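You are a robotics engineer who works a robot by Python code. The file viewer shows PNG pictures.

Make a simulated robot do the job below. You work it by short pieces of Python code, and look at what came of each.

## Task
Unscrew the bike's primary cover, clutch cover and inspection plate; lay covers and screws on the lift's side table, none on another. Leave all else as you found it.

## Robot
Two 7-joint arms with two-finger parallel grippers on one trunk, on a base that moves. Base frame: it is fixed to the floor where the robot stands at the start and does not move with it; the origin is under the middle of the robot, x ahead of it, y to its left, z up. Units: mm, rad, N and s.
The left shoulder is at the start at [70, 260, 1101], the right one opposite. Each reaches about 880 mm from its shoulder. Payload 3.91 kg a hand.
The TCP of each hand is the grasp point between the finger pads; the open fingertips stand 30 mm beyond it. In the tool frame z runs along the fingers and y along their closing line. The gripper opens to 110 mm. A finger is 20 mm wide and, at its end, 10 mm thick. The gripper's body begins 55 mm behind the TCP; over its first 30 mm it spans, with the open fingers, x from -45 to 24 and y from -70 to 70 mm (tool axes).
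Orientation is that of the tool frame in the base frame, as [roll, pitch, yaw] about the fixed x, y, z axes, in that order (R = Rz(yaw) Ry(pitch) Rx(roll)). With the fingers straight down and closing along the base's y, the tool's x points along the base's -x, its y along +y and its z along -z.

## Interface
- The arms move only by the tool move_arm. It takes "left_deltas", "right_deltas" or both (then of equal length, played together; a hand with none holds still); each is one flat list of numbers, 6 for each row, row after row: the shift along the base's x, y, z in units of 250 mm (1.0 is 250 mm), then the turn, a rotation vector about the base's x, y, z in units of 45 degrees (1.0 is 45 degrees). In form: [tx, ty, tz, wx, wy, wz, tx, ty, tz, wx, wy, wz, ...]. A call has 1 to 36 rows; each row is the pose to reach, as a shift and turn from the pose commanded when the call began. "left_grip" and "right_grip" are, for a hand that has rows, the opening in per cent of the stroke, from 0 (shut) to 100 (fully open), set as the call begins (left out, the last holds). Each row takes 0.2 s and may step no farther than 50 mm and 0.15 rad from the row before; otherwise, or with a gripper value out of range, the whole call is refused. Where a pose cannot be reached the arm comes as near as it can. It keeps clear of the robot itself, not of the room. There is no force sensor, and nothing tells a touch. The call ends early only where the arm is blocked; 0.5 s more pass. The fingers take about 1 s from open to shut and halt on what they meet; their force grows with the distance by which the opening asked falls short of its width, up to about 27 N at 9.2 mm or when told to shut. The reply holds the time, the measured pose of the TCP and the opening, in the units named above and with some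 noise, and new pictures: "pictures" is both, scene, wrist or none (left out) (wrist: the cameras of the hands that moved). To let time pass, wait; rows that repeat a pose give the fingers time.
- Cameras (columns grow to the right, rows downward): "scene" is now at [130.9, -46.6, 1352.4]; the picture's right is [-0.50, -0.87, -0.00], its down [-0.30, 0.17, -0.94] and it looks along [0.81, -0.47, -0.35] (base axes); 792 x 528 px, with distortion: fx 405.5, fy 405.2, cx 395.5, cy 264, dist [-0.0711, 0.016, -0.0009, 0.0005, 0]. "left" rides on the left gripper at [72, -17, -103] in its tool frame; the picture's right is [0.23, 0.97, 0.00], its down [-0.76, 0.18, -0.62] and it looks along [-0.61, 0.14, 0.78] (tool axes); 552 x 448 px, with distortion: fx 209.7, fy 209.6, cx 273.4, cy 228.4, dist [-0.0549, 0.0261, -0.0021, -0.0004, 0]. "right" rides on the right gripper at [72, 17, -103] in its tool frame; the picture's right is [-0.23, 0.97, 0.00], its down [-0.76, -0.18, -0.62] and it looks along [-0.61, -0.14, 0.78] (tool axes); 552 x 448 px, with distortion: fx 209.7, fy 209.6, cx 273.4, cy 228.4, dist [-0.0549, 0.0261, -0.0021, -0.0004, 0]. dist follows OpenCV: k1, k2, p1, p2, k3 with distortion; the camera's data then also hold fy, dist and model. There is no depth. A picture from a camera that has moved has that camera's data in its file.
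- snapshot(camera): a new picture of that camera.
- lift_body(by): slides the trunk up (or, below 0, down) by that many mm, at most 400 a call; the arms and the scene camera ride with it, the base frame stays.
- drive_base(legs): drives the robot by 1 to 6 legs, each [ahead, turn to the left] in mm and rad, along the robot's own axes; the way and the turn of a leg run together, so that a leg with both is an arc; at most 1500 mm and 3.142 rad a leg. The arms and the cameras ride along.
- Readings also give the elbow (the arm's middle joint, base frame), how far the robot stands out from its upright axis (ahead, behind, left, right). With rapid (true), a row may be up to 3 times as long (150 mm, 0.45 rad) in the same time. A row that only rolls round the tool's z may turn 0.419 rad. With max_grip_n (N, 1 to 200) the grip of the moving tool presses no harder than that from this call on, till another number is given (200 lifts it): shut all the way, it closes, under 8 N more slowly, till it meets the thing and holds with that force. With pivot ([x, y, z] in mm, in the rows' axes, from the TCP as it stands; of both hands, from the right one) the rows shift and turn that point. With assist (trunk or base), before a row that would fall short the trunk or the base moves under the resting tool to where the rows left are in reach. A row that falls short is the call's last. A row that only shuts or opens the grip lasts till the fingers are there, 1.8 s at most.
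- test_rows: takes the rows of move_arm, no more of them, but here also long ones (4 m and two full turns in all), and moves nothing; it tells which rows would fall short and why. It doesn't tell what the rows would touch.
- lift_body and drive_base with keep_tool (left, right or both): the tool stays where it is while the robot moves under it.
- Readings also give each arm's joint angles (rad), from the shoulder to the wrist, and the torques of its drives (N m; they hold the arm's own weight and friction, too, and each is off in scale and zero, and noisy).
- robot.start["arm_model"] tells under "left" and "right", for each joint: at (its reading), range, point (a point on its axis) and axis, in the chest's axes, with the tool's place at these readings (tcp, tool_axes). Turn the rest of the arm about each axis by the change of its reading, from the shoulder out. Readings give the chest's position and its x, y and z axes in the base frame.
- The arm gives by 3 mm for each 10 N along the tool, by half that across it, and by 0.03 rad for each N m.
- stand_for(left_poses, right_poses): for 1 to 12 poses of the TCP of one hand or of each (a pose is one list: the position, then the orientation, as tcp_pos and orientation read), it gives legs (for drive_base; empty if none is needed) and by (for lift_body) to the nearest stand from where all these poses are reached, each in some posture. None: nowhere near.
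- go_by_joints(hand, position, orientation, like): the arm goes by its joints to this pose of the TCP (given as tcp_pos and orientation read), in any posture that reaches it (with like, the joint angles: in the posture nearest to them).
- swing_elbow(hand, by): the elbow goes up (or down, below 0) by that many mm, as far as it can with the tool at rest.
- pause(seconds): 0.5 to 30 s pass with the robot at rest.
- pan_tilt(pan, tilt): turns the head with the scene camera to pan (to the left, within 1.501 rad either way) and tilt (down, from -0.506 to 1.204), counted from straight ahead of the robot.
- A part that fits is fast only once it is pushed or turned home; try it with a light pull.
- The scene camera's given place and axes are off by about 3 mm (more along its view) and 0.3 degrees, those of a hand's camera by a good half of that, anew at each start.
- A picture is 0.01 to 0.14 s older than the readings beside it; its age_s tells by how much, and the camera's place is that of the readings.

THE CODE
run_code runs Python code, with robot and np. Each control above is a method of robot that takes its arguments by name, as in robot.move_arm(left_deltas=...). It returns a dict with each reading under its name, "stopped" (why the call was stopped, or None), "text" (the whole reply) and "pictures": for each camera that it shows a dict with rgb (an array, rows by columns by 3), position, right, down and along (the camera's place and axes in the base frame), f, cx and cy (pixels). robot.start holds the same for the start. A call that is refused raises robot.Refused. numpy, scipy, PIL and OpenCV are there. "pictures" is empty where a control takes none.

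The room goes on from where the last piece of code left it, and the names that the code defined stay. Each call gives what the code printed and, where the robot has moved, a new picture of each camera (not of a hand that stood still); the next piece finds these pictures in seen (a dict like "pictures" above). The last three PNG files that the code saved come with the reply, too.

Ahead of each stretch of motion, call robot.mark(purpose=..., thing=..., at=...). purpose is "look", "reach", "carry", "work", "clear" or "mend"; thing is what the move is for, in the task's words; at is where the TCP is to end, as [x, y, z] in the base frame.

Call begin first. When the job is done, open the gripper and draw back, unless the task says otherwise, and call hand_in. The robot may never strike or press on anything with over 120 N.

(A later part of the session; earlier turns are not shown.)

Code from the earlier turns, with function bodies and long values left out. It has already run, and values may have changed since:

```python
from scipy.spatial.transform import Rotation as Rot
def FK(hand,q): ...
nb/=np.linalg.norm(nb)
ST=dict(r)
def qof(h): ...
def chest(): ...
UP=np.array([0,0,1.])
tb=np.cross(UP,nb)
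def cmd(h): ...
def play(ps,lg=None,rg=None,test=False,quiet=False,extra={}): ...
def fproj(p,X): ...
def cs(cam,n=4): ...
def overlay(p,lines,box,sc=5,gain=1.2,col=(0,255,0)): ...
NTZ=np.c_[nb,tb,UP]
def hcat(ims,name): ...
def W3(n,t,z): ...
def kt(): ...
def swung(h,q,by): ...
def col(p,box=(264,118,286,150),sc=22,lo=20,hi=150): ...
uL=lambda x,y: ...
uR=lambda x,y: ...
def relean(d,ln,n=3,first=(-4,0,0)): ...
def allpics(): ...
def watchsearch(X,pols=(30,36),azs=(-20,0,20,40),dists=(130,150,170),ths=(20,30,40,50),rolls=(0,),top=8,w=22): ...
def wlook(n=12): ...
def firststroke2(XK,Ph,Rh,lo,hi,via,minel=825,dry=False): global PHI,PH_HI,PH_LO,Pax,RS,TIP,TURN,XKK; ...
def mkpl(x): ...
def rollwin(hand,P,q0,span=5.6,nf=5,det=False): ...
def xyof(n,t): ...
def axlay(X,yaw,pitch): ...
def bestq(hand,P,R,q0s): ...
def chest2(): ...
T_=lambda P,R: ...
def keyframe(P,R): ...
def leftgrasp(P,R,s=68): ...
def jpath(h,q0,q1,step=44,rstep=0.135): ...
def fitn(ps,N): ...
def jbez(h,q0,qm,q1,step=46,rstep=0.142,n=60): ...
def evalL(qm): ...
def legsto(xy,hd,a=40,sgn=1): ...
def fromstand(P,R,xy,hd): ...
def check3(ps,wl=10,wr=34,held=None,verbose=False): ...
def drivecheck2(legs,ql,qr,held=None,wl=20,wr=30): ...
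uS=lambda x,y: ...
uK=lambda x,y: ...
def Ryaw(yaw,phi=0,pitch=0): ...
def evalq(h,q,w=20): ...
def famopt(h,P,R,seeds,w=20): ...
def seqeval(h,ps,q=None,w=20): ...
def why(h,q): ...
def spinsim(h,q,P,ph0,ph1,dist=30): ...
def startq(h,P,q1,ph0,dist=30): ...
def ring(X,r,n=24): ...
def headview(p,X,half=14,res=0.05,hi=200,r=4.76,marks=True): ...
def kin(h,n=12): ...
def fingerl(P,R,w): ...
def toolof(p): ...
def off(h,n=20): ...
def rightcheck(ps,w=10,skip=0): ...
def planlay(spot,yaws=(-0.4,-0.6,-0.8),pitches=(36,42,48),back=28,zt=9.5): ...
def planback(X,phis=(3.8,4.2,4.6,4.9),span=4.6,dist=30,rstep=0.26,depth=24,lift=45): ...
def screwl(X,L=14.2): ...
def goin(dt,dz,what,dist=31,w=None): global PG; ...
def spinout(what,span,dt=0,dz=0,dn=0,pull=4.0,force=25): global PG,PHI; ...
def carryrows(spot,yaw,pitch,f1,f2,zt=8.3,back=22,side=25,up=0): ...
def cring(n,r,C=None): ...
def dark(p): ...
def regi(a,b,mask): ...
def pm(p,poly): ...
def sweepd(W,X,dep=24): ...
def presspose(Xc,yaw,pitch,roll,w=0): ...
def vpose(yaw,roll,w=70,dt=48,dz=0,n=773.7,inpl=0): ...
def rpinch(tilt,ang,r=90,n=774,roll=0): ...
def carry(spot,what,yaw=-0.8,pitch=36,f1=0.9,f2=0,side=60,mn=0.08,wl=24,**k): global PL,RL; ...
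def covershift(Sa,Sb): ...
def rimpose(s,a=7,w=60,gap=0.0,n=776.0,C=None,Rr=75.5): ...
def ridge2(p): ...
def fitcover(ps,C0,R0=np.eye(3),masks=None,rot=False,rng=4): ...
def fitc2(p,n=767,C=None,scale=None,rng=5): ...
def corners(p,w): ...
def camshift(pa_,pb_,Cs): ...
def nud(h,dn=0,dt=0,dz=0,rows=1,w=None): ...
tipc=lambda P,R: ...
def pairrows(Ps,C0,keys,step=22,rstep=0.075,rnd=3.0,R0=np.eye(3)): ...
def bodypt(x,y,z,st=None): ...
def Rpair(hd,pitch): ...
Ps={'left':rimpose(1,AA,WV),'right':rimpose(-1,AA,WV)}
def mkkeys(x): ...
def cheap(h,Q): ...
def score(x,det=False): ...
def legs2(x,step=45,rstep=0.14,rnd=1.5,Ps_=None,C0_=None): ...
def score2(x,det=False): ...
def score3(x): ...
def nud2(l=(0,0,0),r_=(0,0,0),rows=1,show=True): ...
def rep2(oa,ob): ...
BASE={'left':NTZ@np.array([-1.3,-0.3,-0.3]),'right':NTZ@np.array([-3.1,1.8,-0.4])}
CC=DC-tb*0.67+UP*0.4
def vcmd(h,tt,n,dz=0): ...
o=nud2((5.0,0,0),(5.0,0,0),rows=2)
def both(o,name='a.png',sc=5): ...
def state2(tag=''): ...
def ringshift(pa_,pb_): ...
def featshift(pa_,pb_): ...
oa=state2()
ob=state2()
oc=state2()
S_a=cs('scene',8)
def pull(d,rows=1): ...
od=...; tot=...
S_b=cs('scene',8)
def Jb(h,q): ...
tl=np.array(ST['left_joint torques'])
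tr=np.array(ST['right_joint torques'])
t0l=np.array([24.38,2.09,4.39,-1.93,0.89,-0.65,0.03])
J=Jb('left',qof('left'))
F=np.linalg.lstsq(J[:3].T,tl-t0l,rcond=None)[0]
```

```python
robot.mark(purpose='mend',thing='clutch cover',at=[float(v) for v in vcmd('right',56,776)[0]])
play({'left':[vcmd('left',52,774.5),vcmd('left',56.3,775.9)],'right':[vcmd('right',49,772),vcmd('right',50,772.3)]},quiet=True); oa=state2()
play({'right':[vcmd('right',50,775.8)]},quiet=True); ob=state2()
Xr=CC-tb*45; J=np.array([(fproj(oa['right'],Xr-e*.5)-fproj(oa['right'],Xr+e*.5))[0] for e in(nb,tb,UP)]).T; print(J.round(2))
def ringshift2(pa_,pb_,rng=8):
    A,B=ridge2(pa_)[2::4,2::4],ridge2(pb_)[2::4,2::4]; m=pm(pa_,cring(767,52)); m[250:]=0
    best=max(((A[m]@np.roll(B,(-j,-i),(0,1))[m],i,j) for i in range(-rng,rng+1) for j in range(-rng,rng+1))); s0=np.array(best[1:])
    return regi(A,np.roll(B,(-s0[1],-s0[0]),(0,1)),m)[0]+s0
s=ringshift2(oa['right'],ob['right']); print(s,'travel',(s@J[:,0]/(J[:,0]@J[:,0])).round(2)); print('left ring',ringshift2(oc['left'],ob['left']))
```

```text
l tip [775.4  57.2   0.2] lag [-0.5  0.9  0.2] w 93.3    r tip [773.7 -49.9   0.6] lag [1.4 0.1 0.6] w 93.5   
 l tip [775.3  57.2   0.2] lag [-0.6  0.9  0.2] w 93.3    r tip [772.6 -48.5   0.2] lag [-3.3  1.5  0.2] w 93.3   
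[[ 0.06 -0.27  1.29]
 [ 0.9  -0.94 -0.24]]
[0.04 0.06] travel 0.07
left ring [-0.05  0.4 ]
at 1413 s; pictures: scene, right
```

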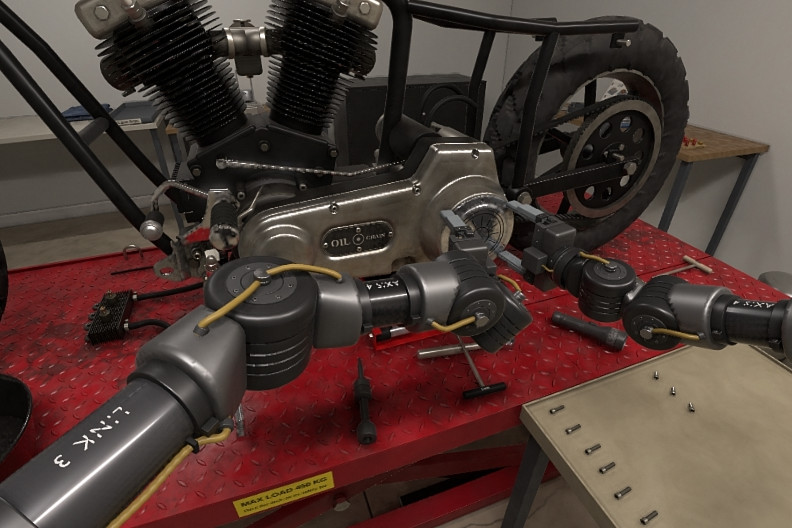

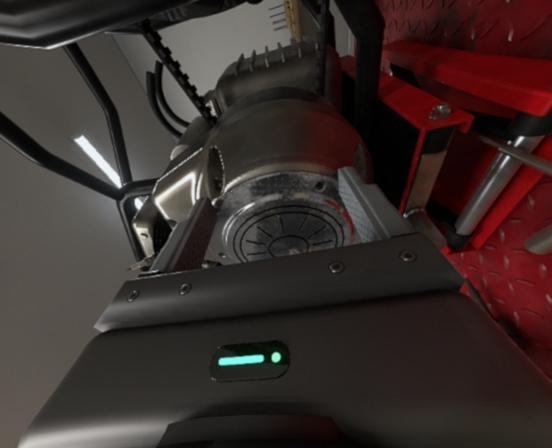

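```python
play({'right':[vcmd('right',50,770.5)]},quiet=True); oc2=state2()
s=ringshift2(ob['right'],oc2['right']); tr_=(s@J[:,0]/(J[:,0]@J[:,0])); print(s,'travel',tr_.round(2),'contact cmd',770.5-tr_)
s=ringshift2(oc2['right'],oc['right'],rng=14); print('to gripping state of before',s)
```

```text
l tip [776.2  58.7   0.3] lag [0.2 2.4 0.3] w 93.2    r tip [771.  -50.   -0.4] lag [ 0.5  0.  -0.4] w 93.3   
[-0.02 -1.83] travel -2.03 contact cmd 772.5264724252887
to gripping state of before [ 1.69 11.98]
at 1415 s; pictures: scene
```

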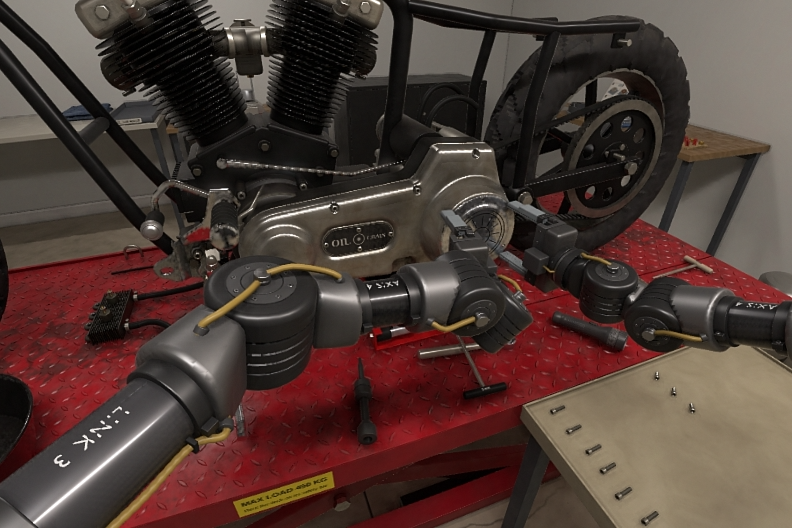

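```python
robot.mark(purpose='work',thing='clutch cover',at=[float(v) for v in vcmd('right',56,775.6)[0]])
play({'right':[vcmd('right',56,771),vcmd('right',60.3,772.5),vcmd('right',60.3,775.6),vcmd('right',58.5,775.6)]},quiet=True); oa=state2()
play({'left':[vcmd('left',55,775.8)],'right':[vcmd('right',55.3,775.6)]},quiet=True); ob=state2(); print(ringshift2(oa['right'],ob['right']),ringshift2(oc['right'],ob['right']),ringshift2(oc['left'],ob['left']))
tot=0
for d_ in(2,1.2,1.2):
    pull(d_); tot+=d_; od=state2(str(tot)); rep2(ob,od)
    if max(np.abs(ringshift(ob[h],od[h])).max() for h in od)>0.45 or max(np.abs(featshift(ob[h],od[h])).max() for h in od)>0.9: break
both(od)
```

```text
l tip [776.1  58.7   0.3] lag [0.2 2.4 0.3] w 93.2    r tip [775.7 -58.8  -0.4] lag [ 0.1 -0.3 -0.4] w 93.3   
 l tip [775.7  58.5  -0.5] lag [-0.2  3.5 -0.5] w 93.2    r tip [774.9 -58.5   0.4] lag [-0.7 -3.2  0.4] w 93.7   
[-0.57 -0.95] [-0.17 -0.54] [-0.02  0.42]
2 l tip [775.6  58.4  -0.5] lag [ 1.8  3.4 -0.5] w 93.2   2 r tip [773.5 -57.7  -0.4] lag [-0.1 -2.4 -0.4] w 93.8   
   ring {'l': [0.0, 0.02], 'r': [-0.05, -0.48]}  bike {'l': [-0.06, 0.03], 'r': [0.15, -0.22]}
at 1417 s; pictures: scene, right, a.png
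```

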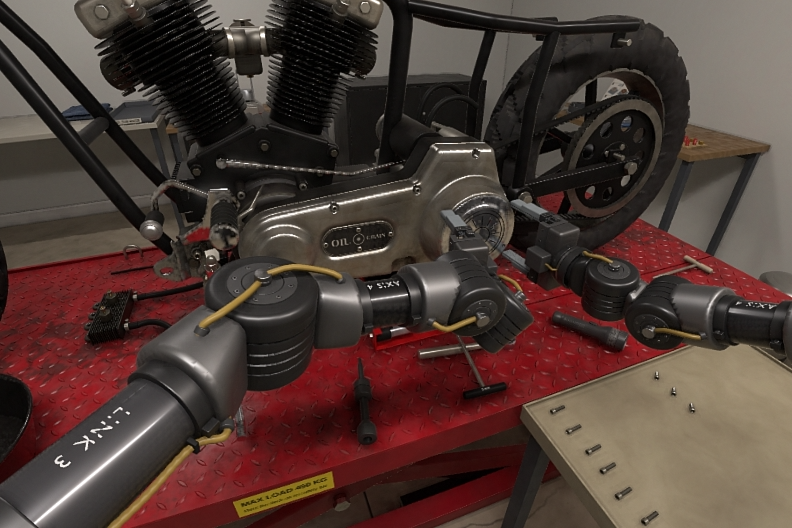

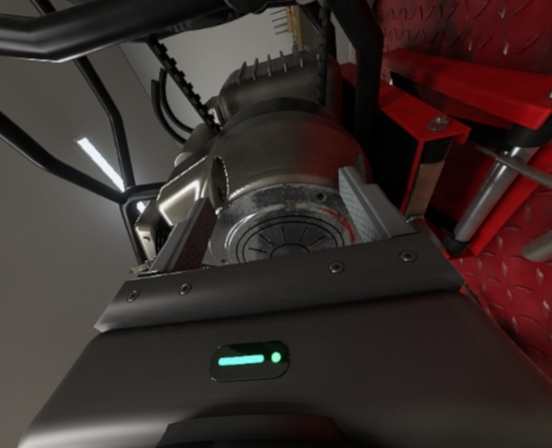

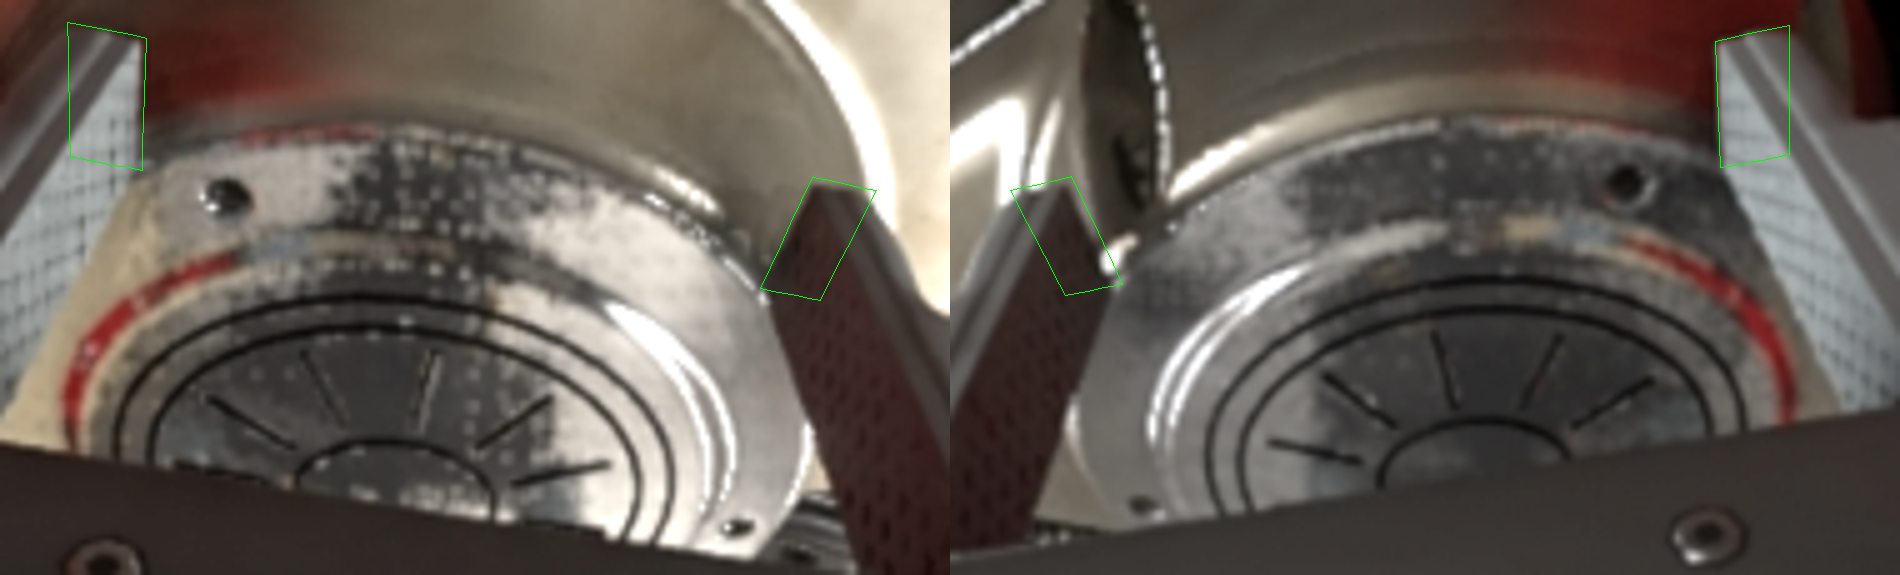

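```python
t0r=np.array([27.29,-1.2,8.83,-1.28,3.13,0.22,0.08])
for h,t0_ in(('left',t0l),('right',t0r)):
    t_=np.array(ST[h+'_joint torques']); J_=Jb(h,qof(h)); F=np.linalg.lstsq(J_[:3].T,t_-t0_,rcond=None)[0]; print(h,t_,(F@NTZ).round(1),(J_[:3].T@F-(t_-t0_)).round(1)); print((J_[:3].T@NTZ).round(2).T)
    Pt,Rt=toolof(od[h]); print('   tool z',(Rt[:,2]@NTZ).round(3),'y',(Rt[:,1]@NTZ).round(3))
print(ST['robot x, y, heading'],ST['chest position'],ST['chest axes'])
pl=cs('left',30); pr=cs('right',30)
hcat([overlay(pl,[],(180,170,230,220),18,gain=1.5),overlay(pr,[],(315,170,365,220),18,gain=1.5)],'a.png')
hcat([overlay(pl,[],(310,195,360,245),18,gain=2.2),overlay(pr,[],(185,195,235,245),18,gain=2.2)],'b.png')
```

```text
left [22.34 -5.59  4.27  1.4   1.41  0.94 -0.11] [-4.8 -9.5 -3. ] [-0.1  0.2  0.6  0.3 -0.   0.2  0.1]
[[ 0.1   0.56 -0.05 -0.32 -0.01 -0.02 -0.  ]
 [-0.04  0.5  -0.07 -0.2  -0.07 -0.13 -0.  ]
 [ 0.68 -0.01  0.16 -0.06  0.07 -0.14  0.  ]]
   tool z [ 0.991 -0.137 -0.   ] y [0.    0.001 1.   ]
right [27.   -4.12  8.69  1.54  3.43  1.24  0.02] [-3.9  5.4  0.2] [-0.2  0.1  0.3 -0.  -0.   0.1  0.1]
[[ 0.1  -0.22  0.1  -0.1  -0.01 -0.02 -0.  ]
 [-0.04 -0.69  0.09  0.45  0.04  0.19  0.  ]
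 [ 0.73  0.    0.46 -0.11  0.26 -0.03 -0.  ]]
   tool z [0.991 0.132 0.002] y [ 0.003 -0.003 -1.   ]
[111.6, -281.2, -0.305] [111.4, -277.8, 1112.7] [[0.9546, -0.298, 0.0003], [0.298, 0.9546, -0.0004], [-0.0001, 0.0005, 1.0]]
at 1417 s; pictures: a.png, b.png
```

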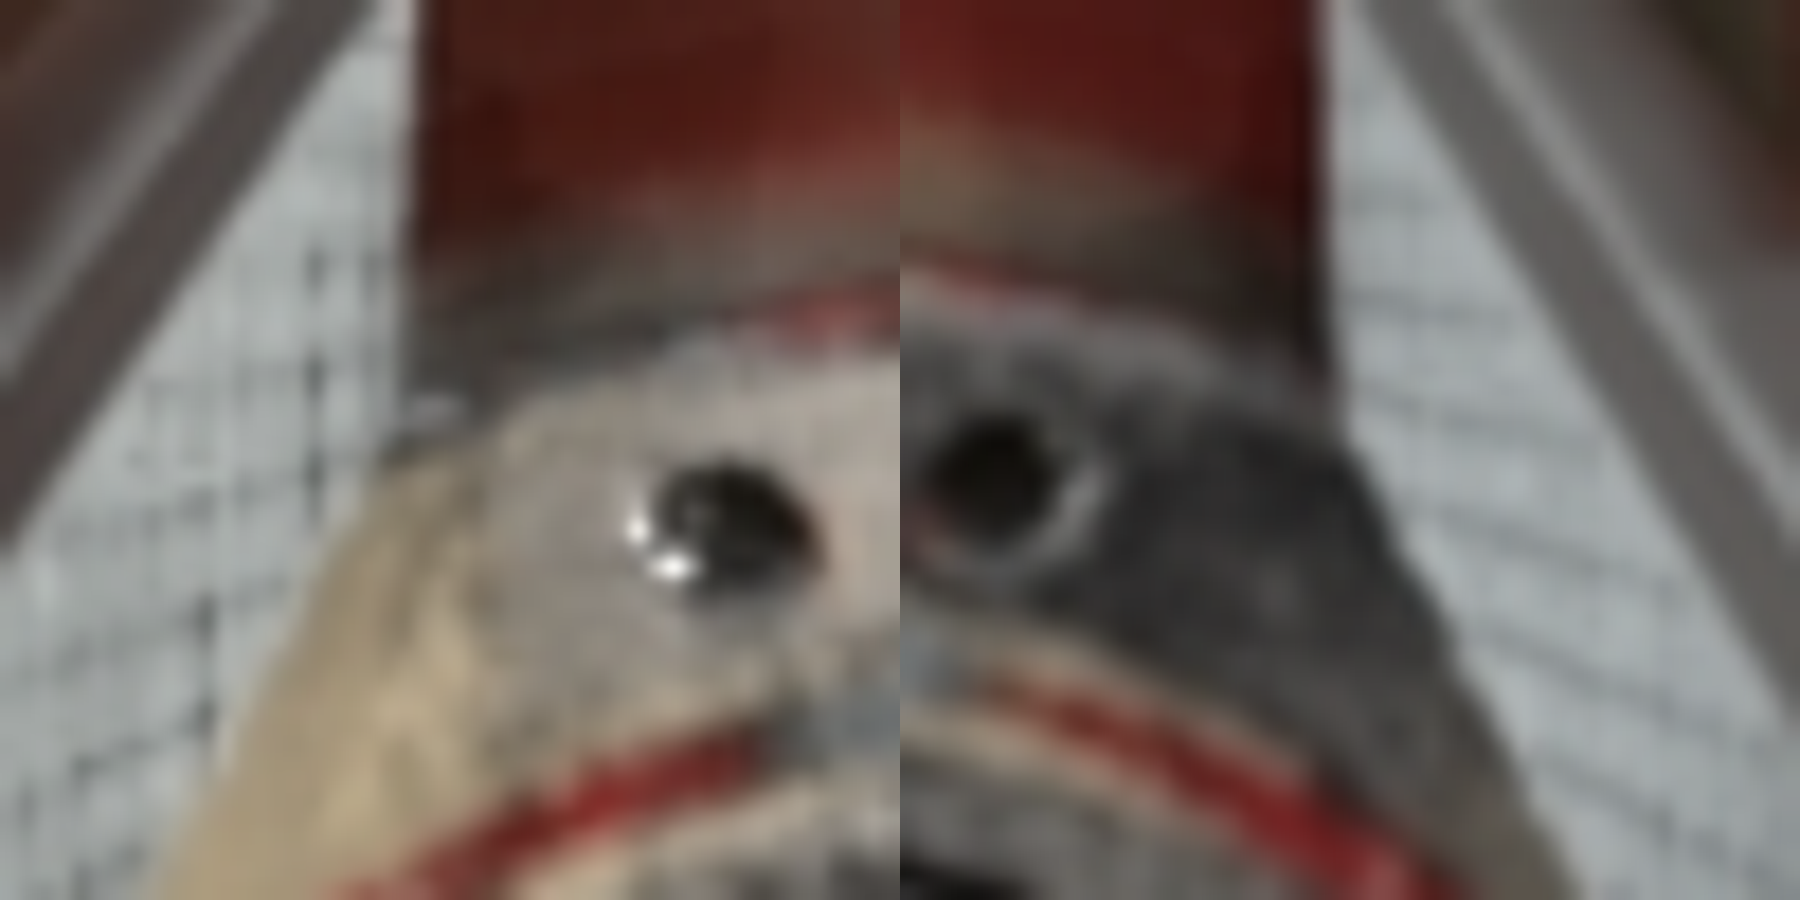

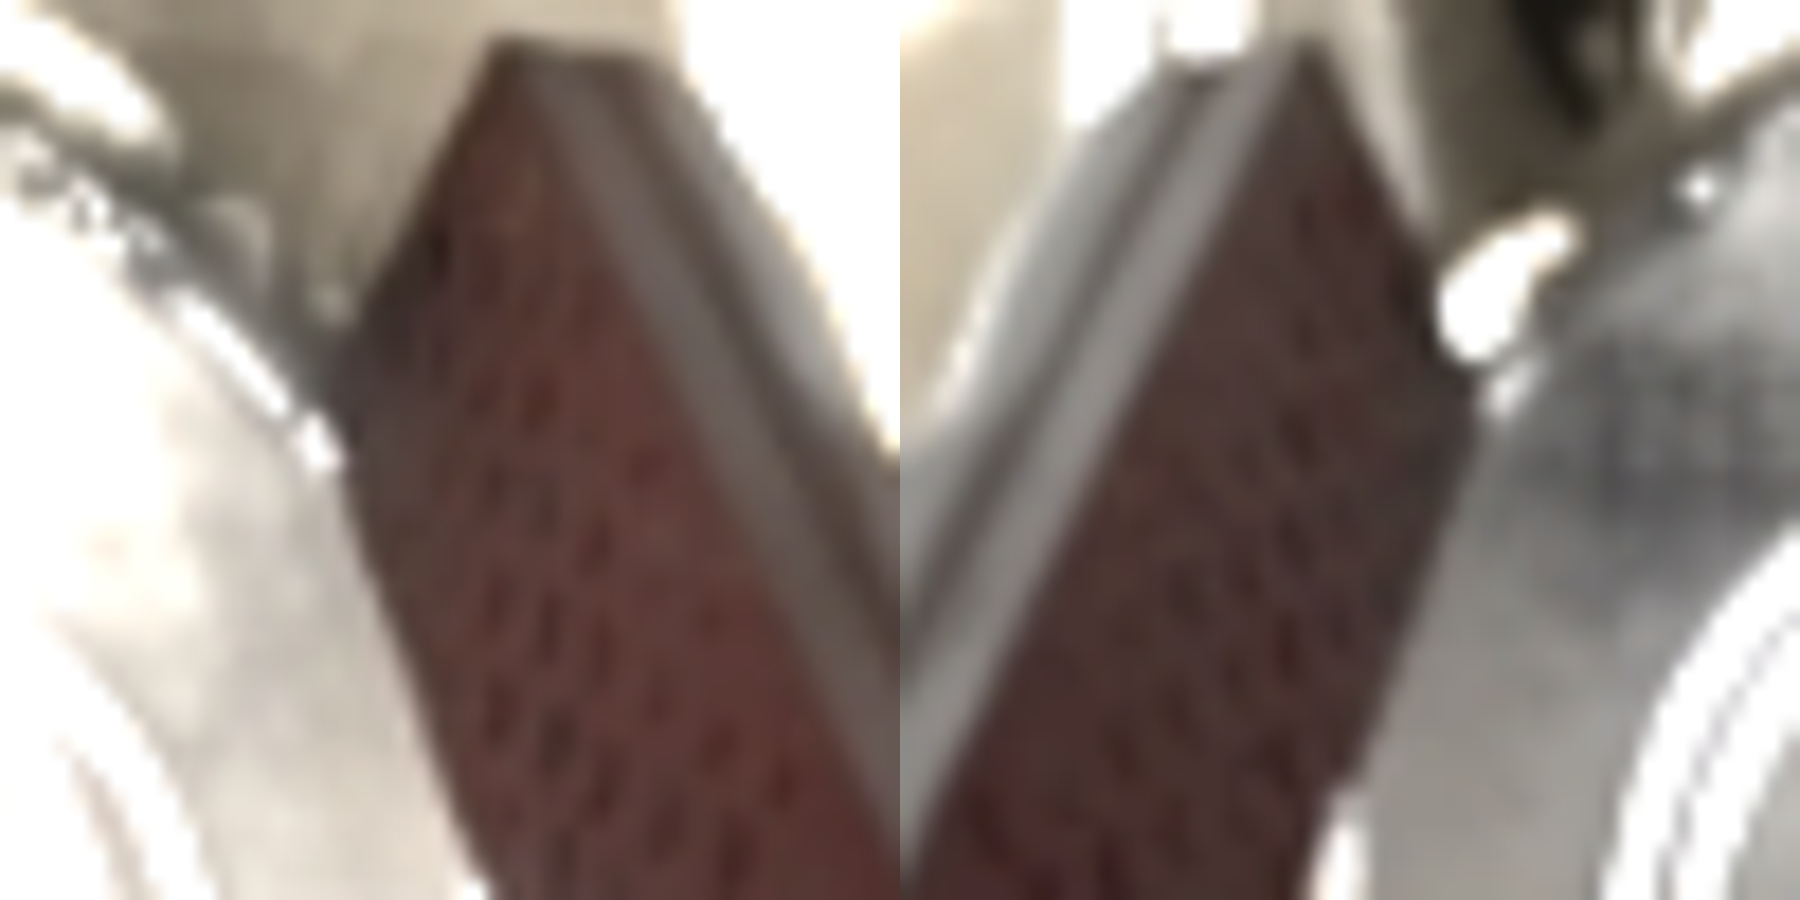

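```python
KJ=np.array([1800,1800,1800,1800,165,165,60.])
def Jtip(h,q=None,off=(-10,0,30)):
    q=qof(h) if q is None else q; P,R,pts,axs=FK(h,q); o,A=chest(); X=P+R@np.array(off,float); return A@(np.cross(axs,X-pts).T/1000)
def Cm(h,q=None): J=Jtip(h,q); return J@np.diag(1/KJ)@J.T*1000
for h in Ps: print(h,(NTZ.T@Cm(h)@NTZ).round(2))
TAU0={}
def force(h):
    J=Jtip(h); d=np.array(ST[h+'_joint torques'])-TAU0[h]; w=np.array([1,1,1,1,2,2,0.]); return np.linalg.lstsq(J.T*w[:,None],d*w,rcond=None)[0]
robot.mark(purpose='mend',thing='clutch cover',at=[float(v) for v in vcmd('right',53.5,776.4)[0]])
play({h:[vcmd(h,58.5,775.3),vcmd(h,58.5,775.3),vcmd(h,56,775.8),vcmd(h,53.8,776.3)] for h in Ps},lg=110,rg=110,quiet=True); oa=state2()
for h in Ps: TAU0[h]=np.array(ST[h+'_joint torques']); print(TAU0[h])
both(oa)
```

```text
left [[0.25 0.24 0.06]
 [0.24 0.36 0.09]
 [0.06 0.09 0.48]]
right [[0.05 0.   0.07]
 [0.   0.71 0.01]
 [0.07 0.01 0.97]]
 l tip [777.2  53.7  -0.8] lag [ 0.9 -0.1 -0.8] w 110.2    r tip [777.1 -53.   -1.1] lag [ 0.8  0.8 -1.1] w 110.0   
[22.68 -0.46  4.17  0.01  0.71 -0.39 -0.1 ]
[26.31 -0.2   8.21 -2.41  2.9  -0.04  0.01]
at 1418 s; pictures: scene, right, left, a.png
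```

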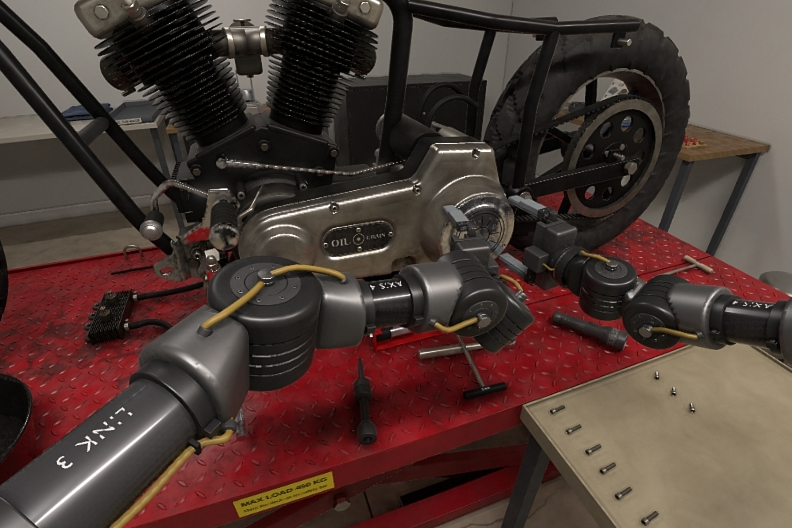

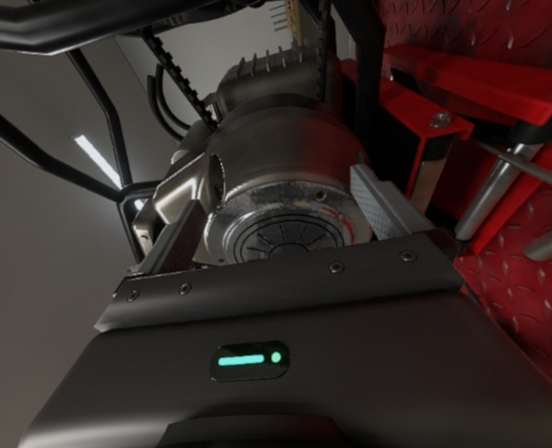

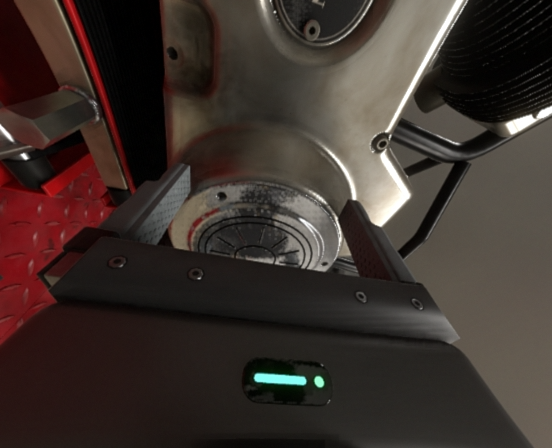

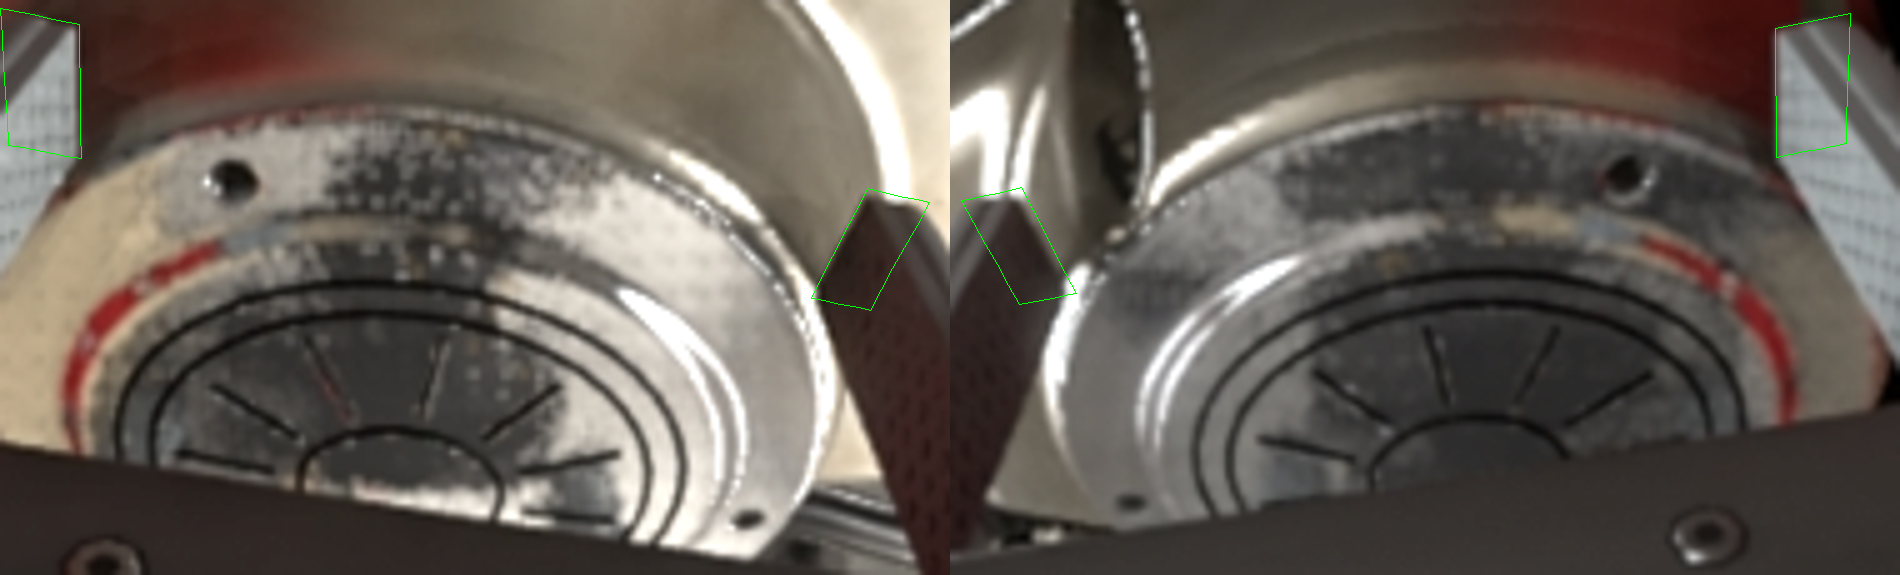

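```python
CM0={h:Cm(h) for h in Ps}; X0={'left':(52.8,776.2),'right':(52.8,776.3)}; ADJ={h:np.zeros(3) for h in Ps}
def fpose(h,S,P,extra=0):
    s=1 if h=='left' else -1; Pq,R=vcmd(h,*X0[h]); return Pq+CM0[h]@(-tb*s*S-nb*P)-nb*(0.16*P+extra)+ADJ[h],R
def fstate(tag=''):
    o=state2(tag); print('     force',{h[0]:(force(h)@NTZ).round(1).tolist() for h in Ps}); return o
robot.mark(purpose='work',thing='clutch cover',at=[float(v) for v in cmd('right')[0]-nb*25])
play({h:[fpose(h,S,-1) for S in(4,9,12)] for h in Ps},lg=104,rg=104,quiet=True); ob=fstate(); rep2(oa,ob)
play({h:[fpose(h,S,-1) for S in(19,25,28)] for h in Ps},lg=98,rg=98,quiet=True); oc=fstate(); rep2(ob,oc); both(oc)
```

```text
l tip [776.1  54.5  -0. ] lag [2.4 5.8 1. ] w 104.7    r tip [777.5 -52.5  -0.9] lag [ 1.  -8.2 -1.1] w 107.1   
     force {'l': [-2.3, -13.1, -1.1], 'r': [0.4, 18.3, -0.8]}
   ring {'l': [-0.29, -0.2], 'r': [0.28, -1.12]}  bike {'l': [-1.81, 0.91], 'r': [0.36, 0.46]}
 l tip [775.3  53.9  -0.1] lag [ 5.5 11.1  2.4] w 103.1    r tip [777.6 -52.5   1.5] lag [  1.1 -19.6   1.1] w 107.0   
     force {'l': [-3.3, -30.1, -4.0], 'r': [-2.6, 43.6, 1.3]}
   ring {'l': [0.14, 0.34], 'r': [-0.15, 0.11]}  bike {'l': [-1.23, 1.26], 'r': [0.66, 1.56]}
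at 1420 s; pictures: scene, right, left, a.png
```

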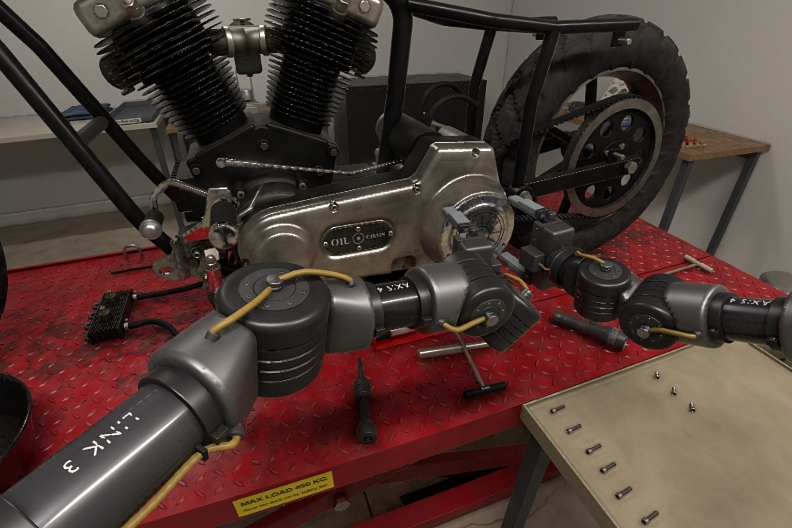

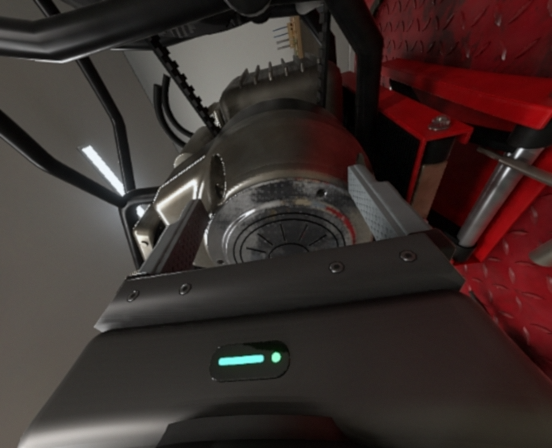

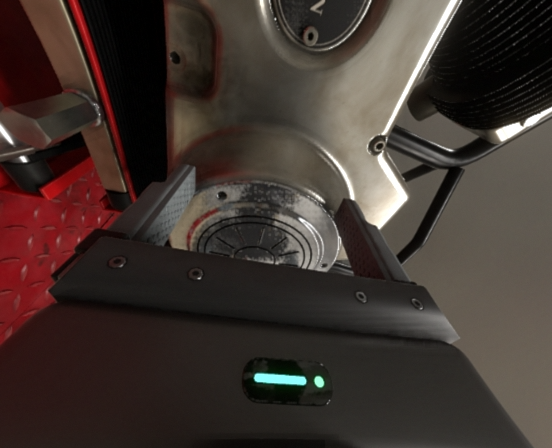

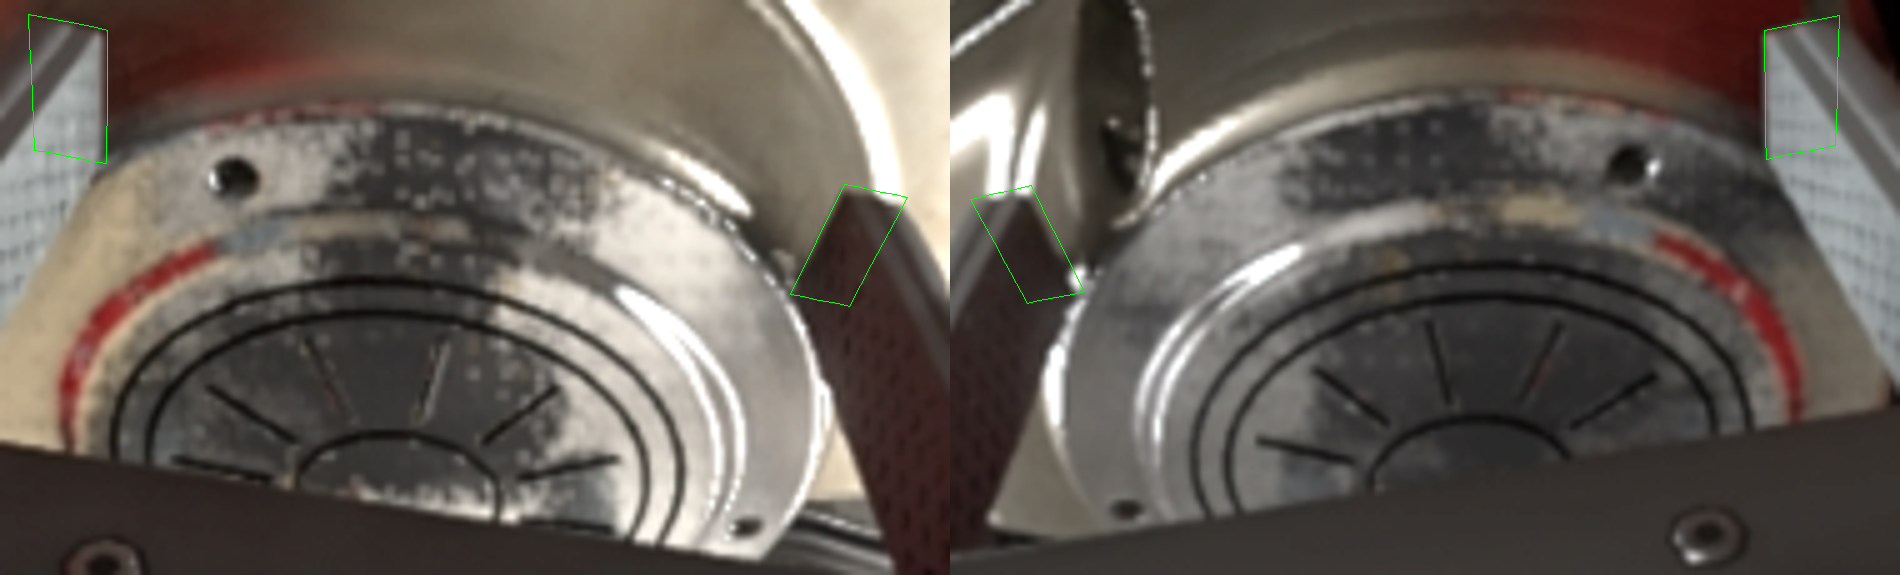

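```python
SS={'left':33,'right':24.5}
def featshift(pa_,pb_):
    ga,gb=[np.log(np.asarray(x['rgb'],np.float32).mean(2)+10) for x in(pa_,pb_)]; m=np.zeros(ga.shape,bool)
    if pa_['cam']=='left': m[135:155,368:388]=1
    else: m[168:200,165:198]=1
    return regi(ga,gb,m)[0]
S_a=cs('scene',8); prev=oc
for P_ in(3,7,11,15,19):
    play({h:[fpose(h,SS[h],P_-(2 if h=='left' else 0))] for h in Ps},quiet=True); od=fstate(str(P_)); rep2(oc,od)
    if P_>3 and (max(np.abs(ringshift(prev[h],od[h])).max() for h in od)>0.35 or max(np.abs(featshift(prev[h],od[h])).max() for h in od)>0.8): break
    prev=od
both(od); S_b=cs('scene',8); hcat([overlay(S,[],(430,170,550,280),7) for S in(S_a,S_b)],'b.png')
```

```text
3 l tip [776.8  54.2  -0.4] lag [ 9.  13.6  2.6] w 103.0   3 r tip [777.5 -52.5   1.5] lag [  1.9 -17.1   1.4] w 107.0   
     force {'l': [-4.4, -32.3, -5.5], 'r': [-5.7, 42.1, 0.3]}
   ring {'l': [0.07, 0.02], 'r': [0.01, 0.01]}  bike {'l': [-0.46, 0.16], 'r': [0.03, 0.18]}
7 l tip [775.1  54.7   0. ] lag [ 9.  15.1  3.3] w 102.6   7 r tip [777.5 -52.5   1.5] lag [  2.8 -17.1   1.7] w 107.0   
     force {'l': [-5.8, -33.5, -5.6], 'r': [-7.1, 42.4, 0.7]}
   ring {'l': [0.19, 0.01], 'r': [-0.0, 0.0]}  bike {'l': [-0.87, 0.25], 'r': [0.03, 0.06]}
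11 l tip [772.4  50.8  -3.5] lag [ 8.  12.2  0.1] w 103.0   11 r tip [773.3 -57.3  -2.8] lag [ -0.6 -21.9  -2.3] w 107.0   
     force {'l': [-3.4, -32.9, -1.3], 'r': [-0.2, 47.4, 3.4]}
   ring {'l': [0.17, -0.16], 'r': [0.01, 0.09]}  bike {'l': [1.13, 0.15], 'r': [0.51, 3.62]}
at 1421 s; pictures: scene, right, left, a.png, b.png
```

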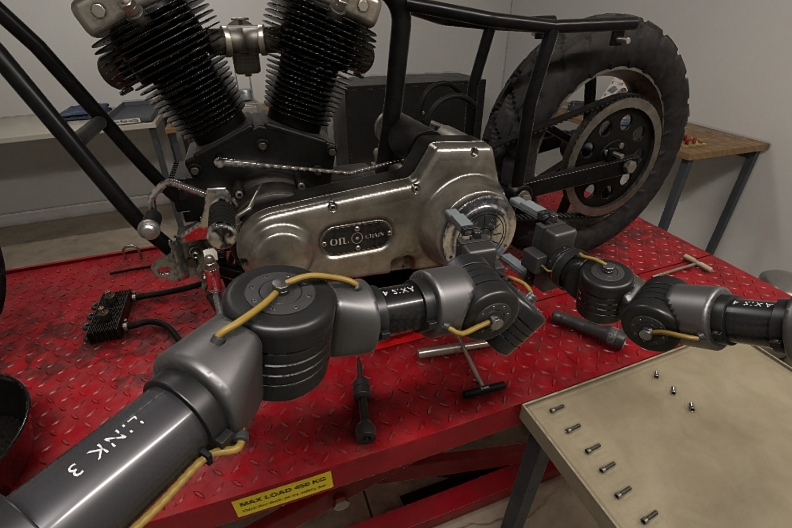

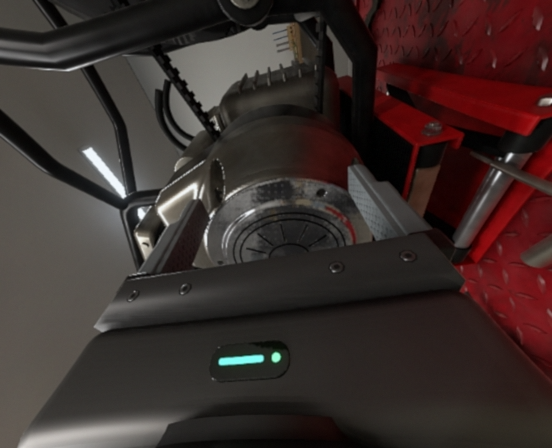

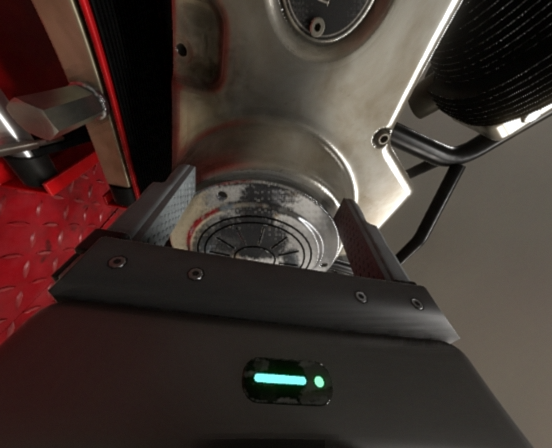

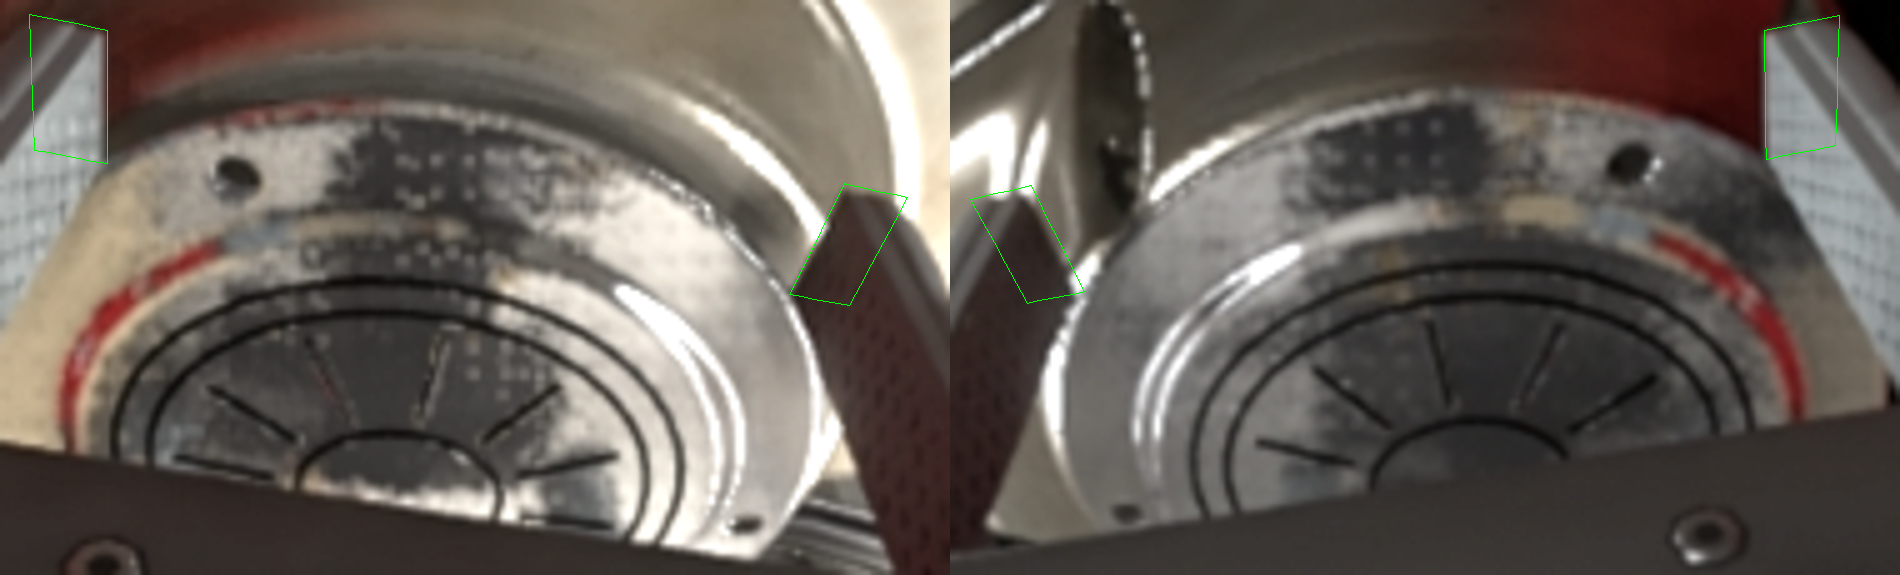

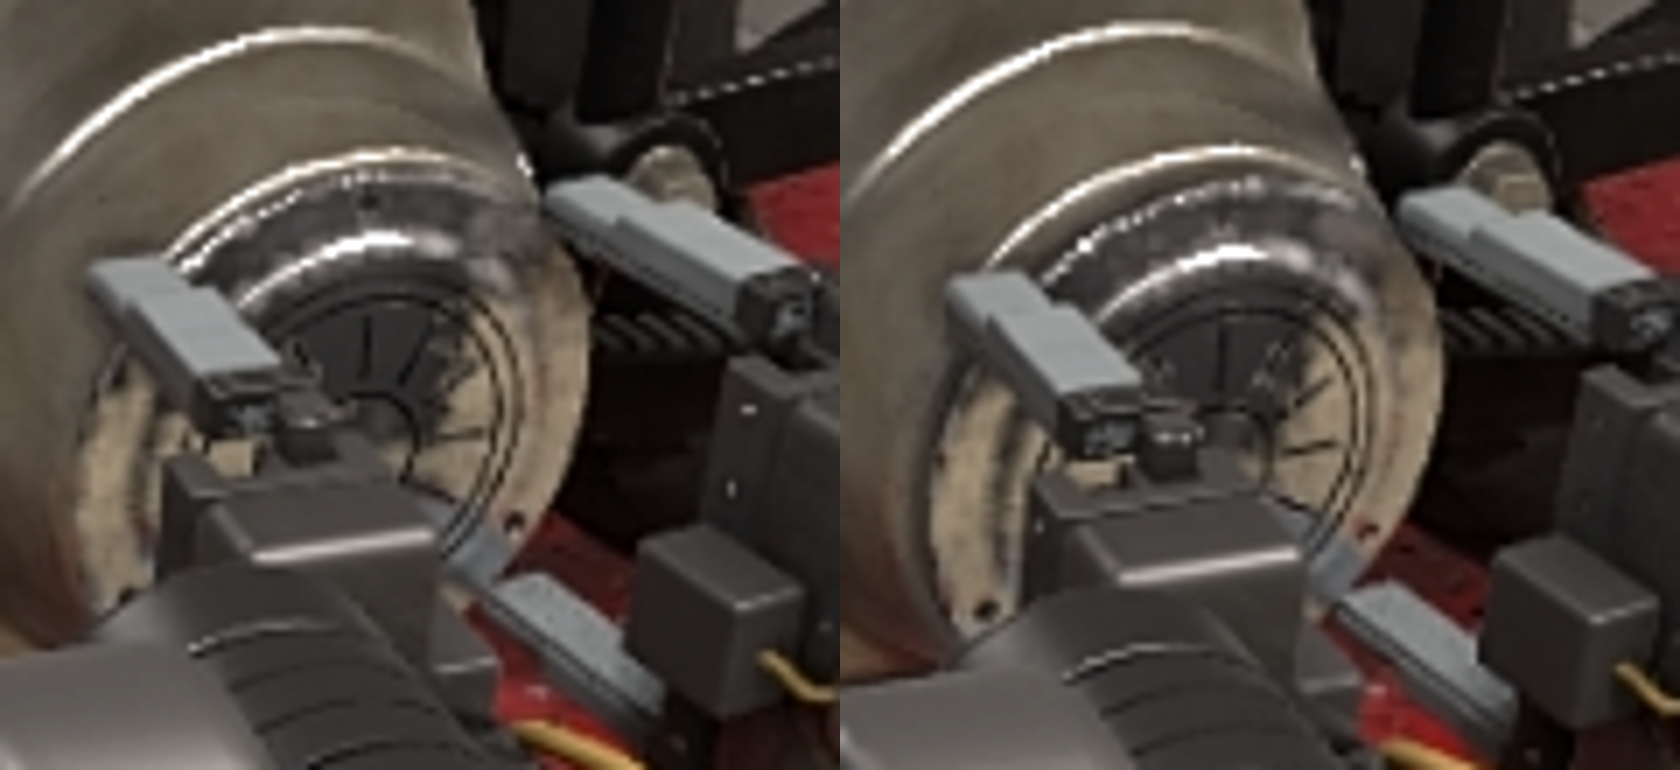

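```python
robot.mark(purpose='carry',thing='clutch cover to the side table',at=[float(v) for v in W3(425,-905,752)])
G0=od
ps={}
for h,dv in(('left',tb*2.0+nb*1.2),('right',-tb*2.5)):
    P0,R0=cmd(h); ps[h]=[(P0-nb*25*s+dv*s,R0) for s in(0.1,0.3,0.55,0.8,0.95,1)]
play(ps,quiet=True); oe=fstate(); print({h[0]:ringshift(G0[h],oe[h]) for h in oe}); both(oe)
for h in Ps:
    Pt,Rt=toolof(oe[h]); print(h,qof(h).round(2),'rot lag',(Rot.from_matrix(Rt@cmd(h)[1].T).as_rotvec()@NTZ).round(3))
S_b=cs('scene',8); overlay(S_b,[],(400,150,600,310),7).save('b.png')
```

```text
l tip [745.8  50.6  -3.4] lag [ 5.2 10.   0.2] w 102.9    r tip [748.8 -57.2  -4.1] lag [ -0.2 -19.4  -3.6] w 107.0   
     force {'l': [-5.8, -27.2, -0.5], 'r': [-4.7, 42.4, 2.9]}
{'l': array([-0.01, -0.1 ]), 'r': array([-0.03,  0.02])}
left [ 1.5  -0.26 -1.7   1.01 -0.64 -1.57  0.77] rot lag [-0.011 -0.003  0.035]
right [ 1.65  0.64 -2.14  1.48  0.48 -0.36  0.11] rot lag [-0.007  0.001 -0.05 ]
at 1423 s; pictures: scene, right, left, a.png, b.png
```

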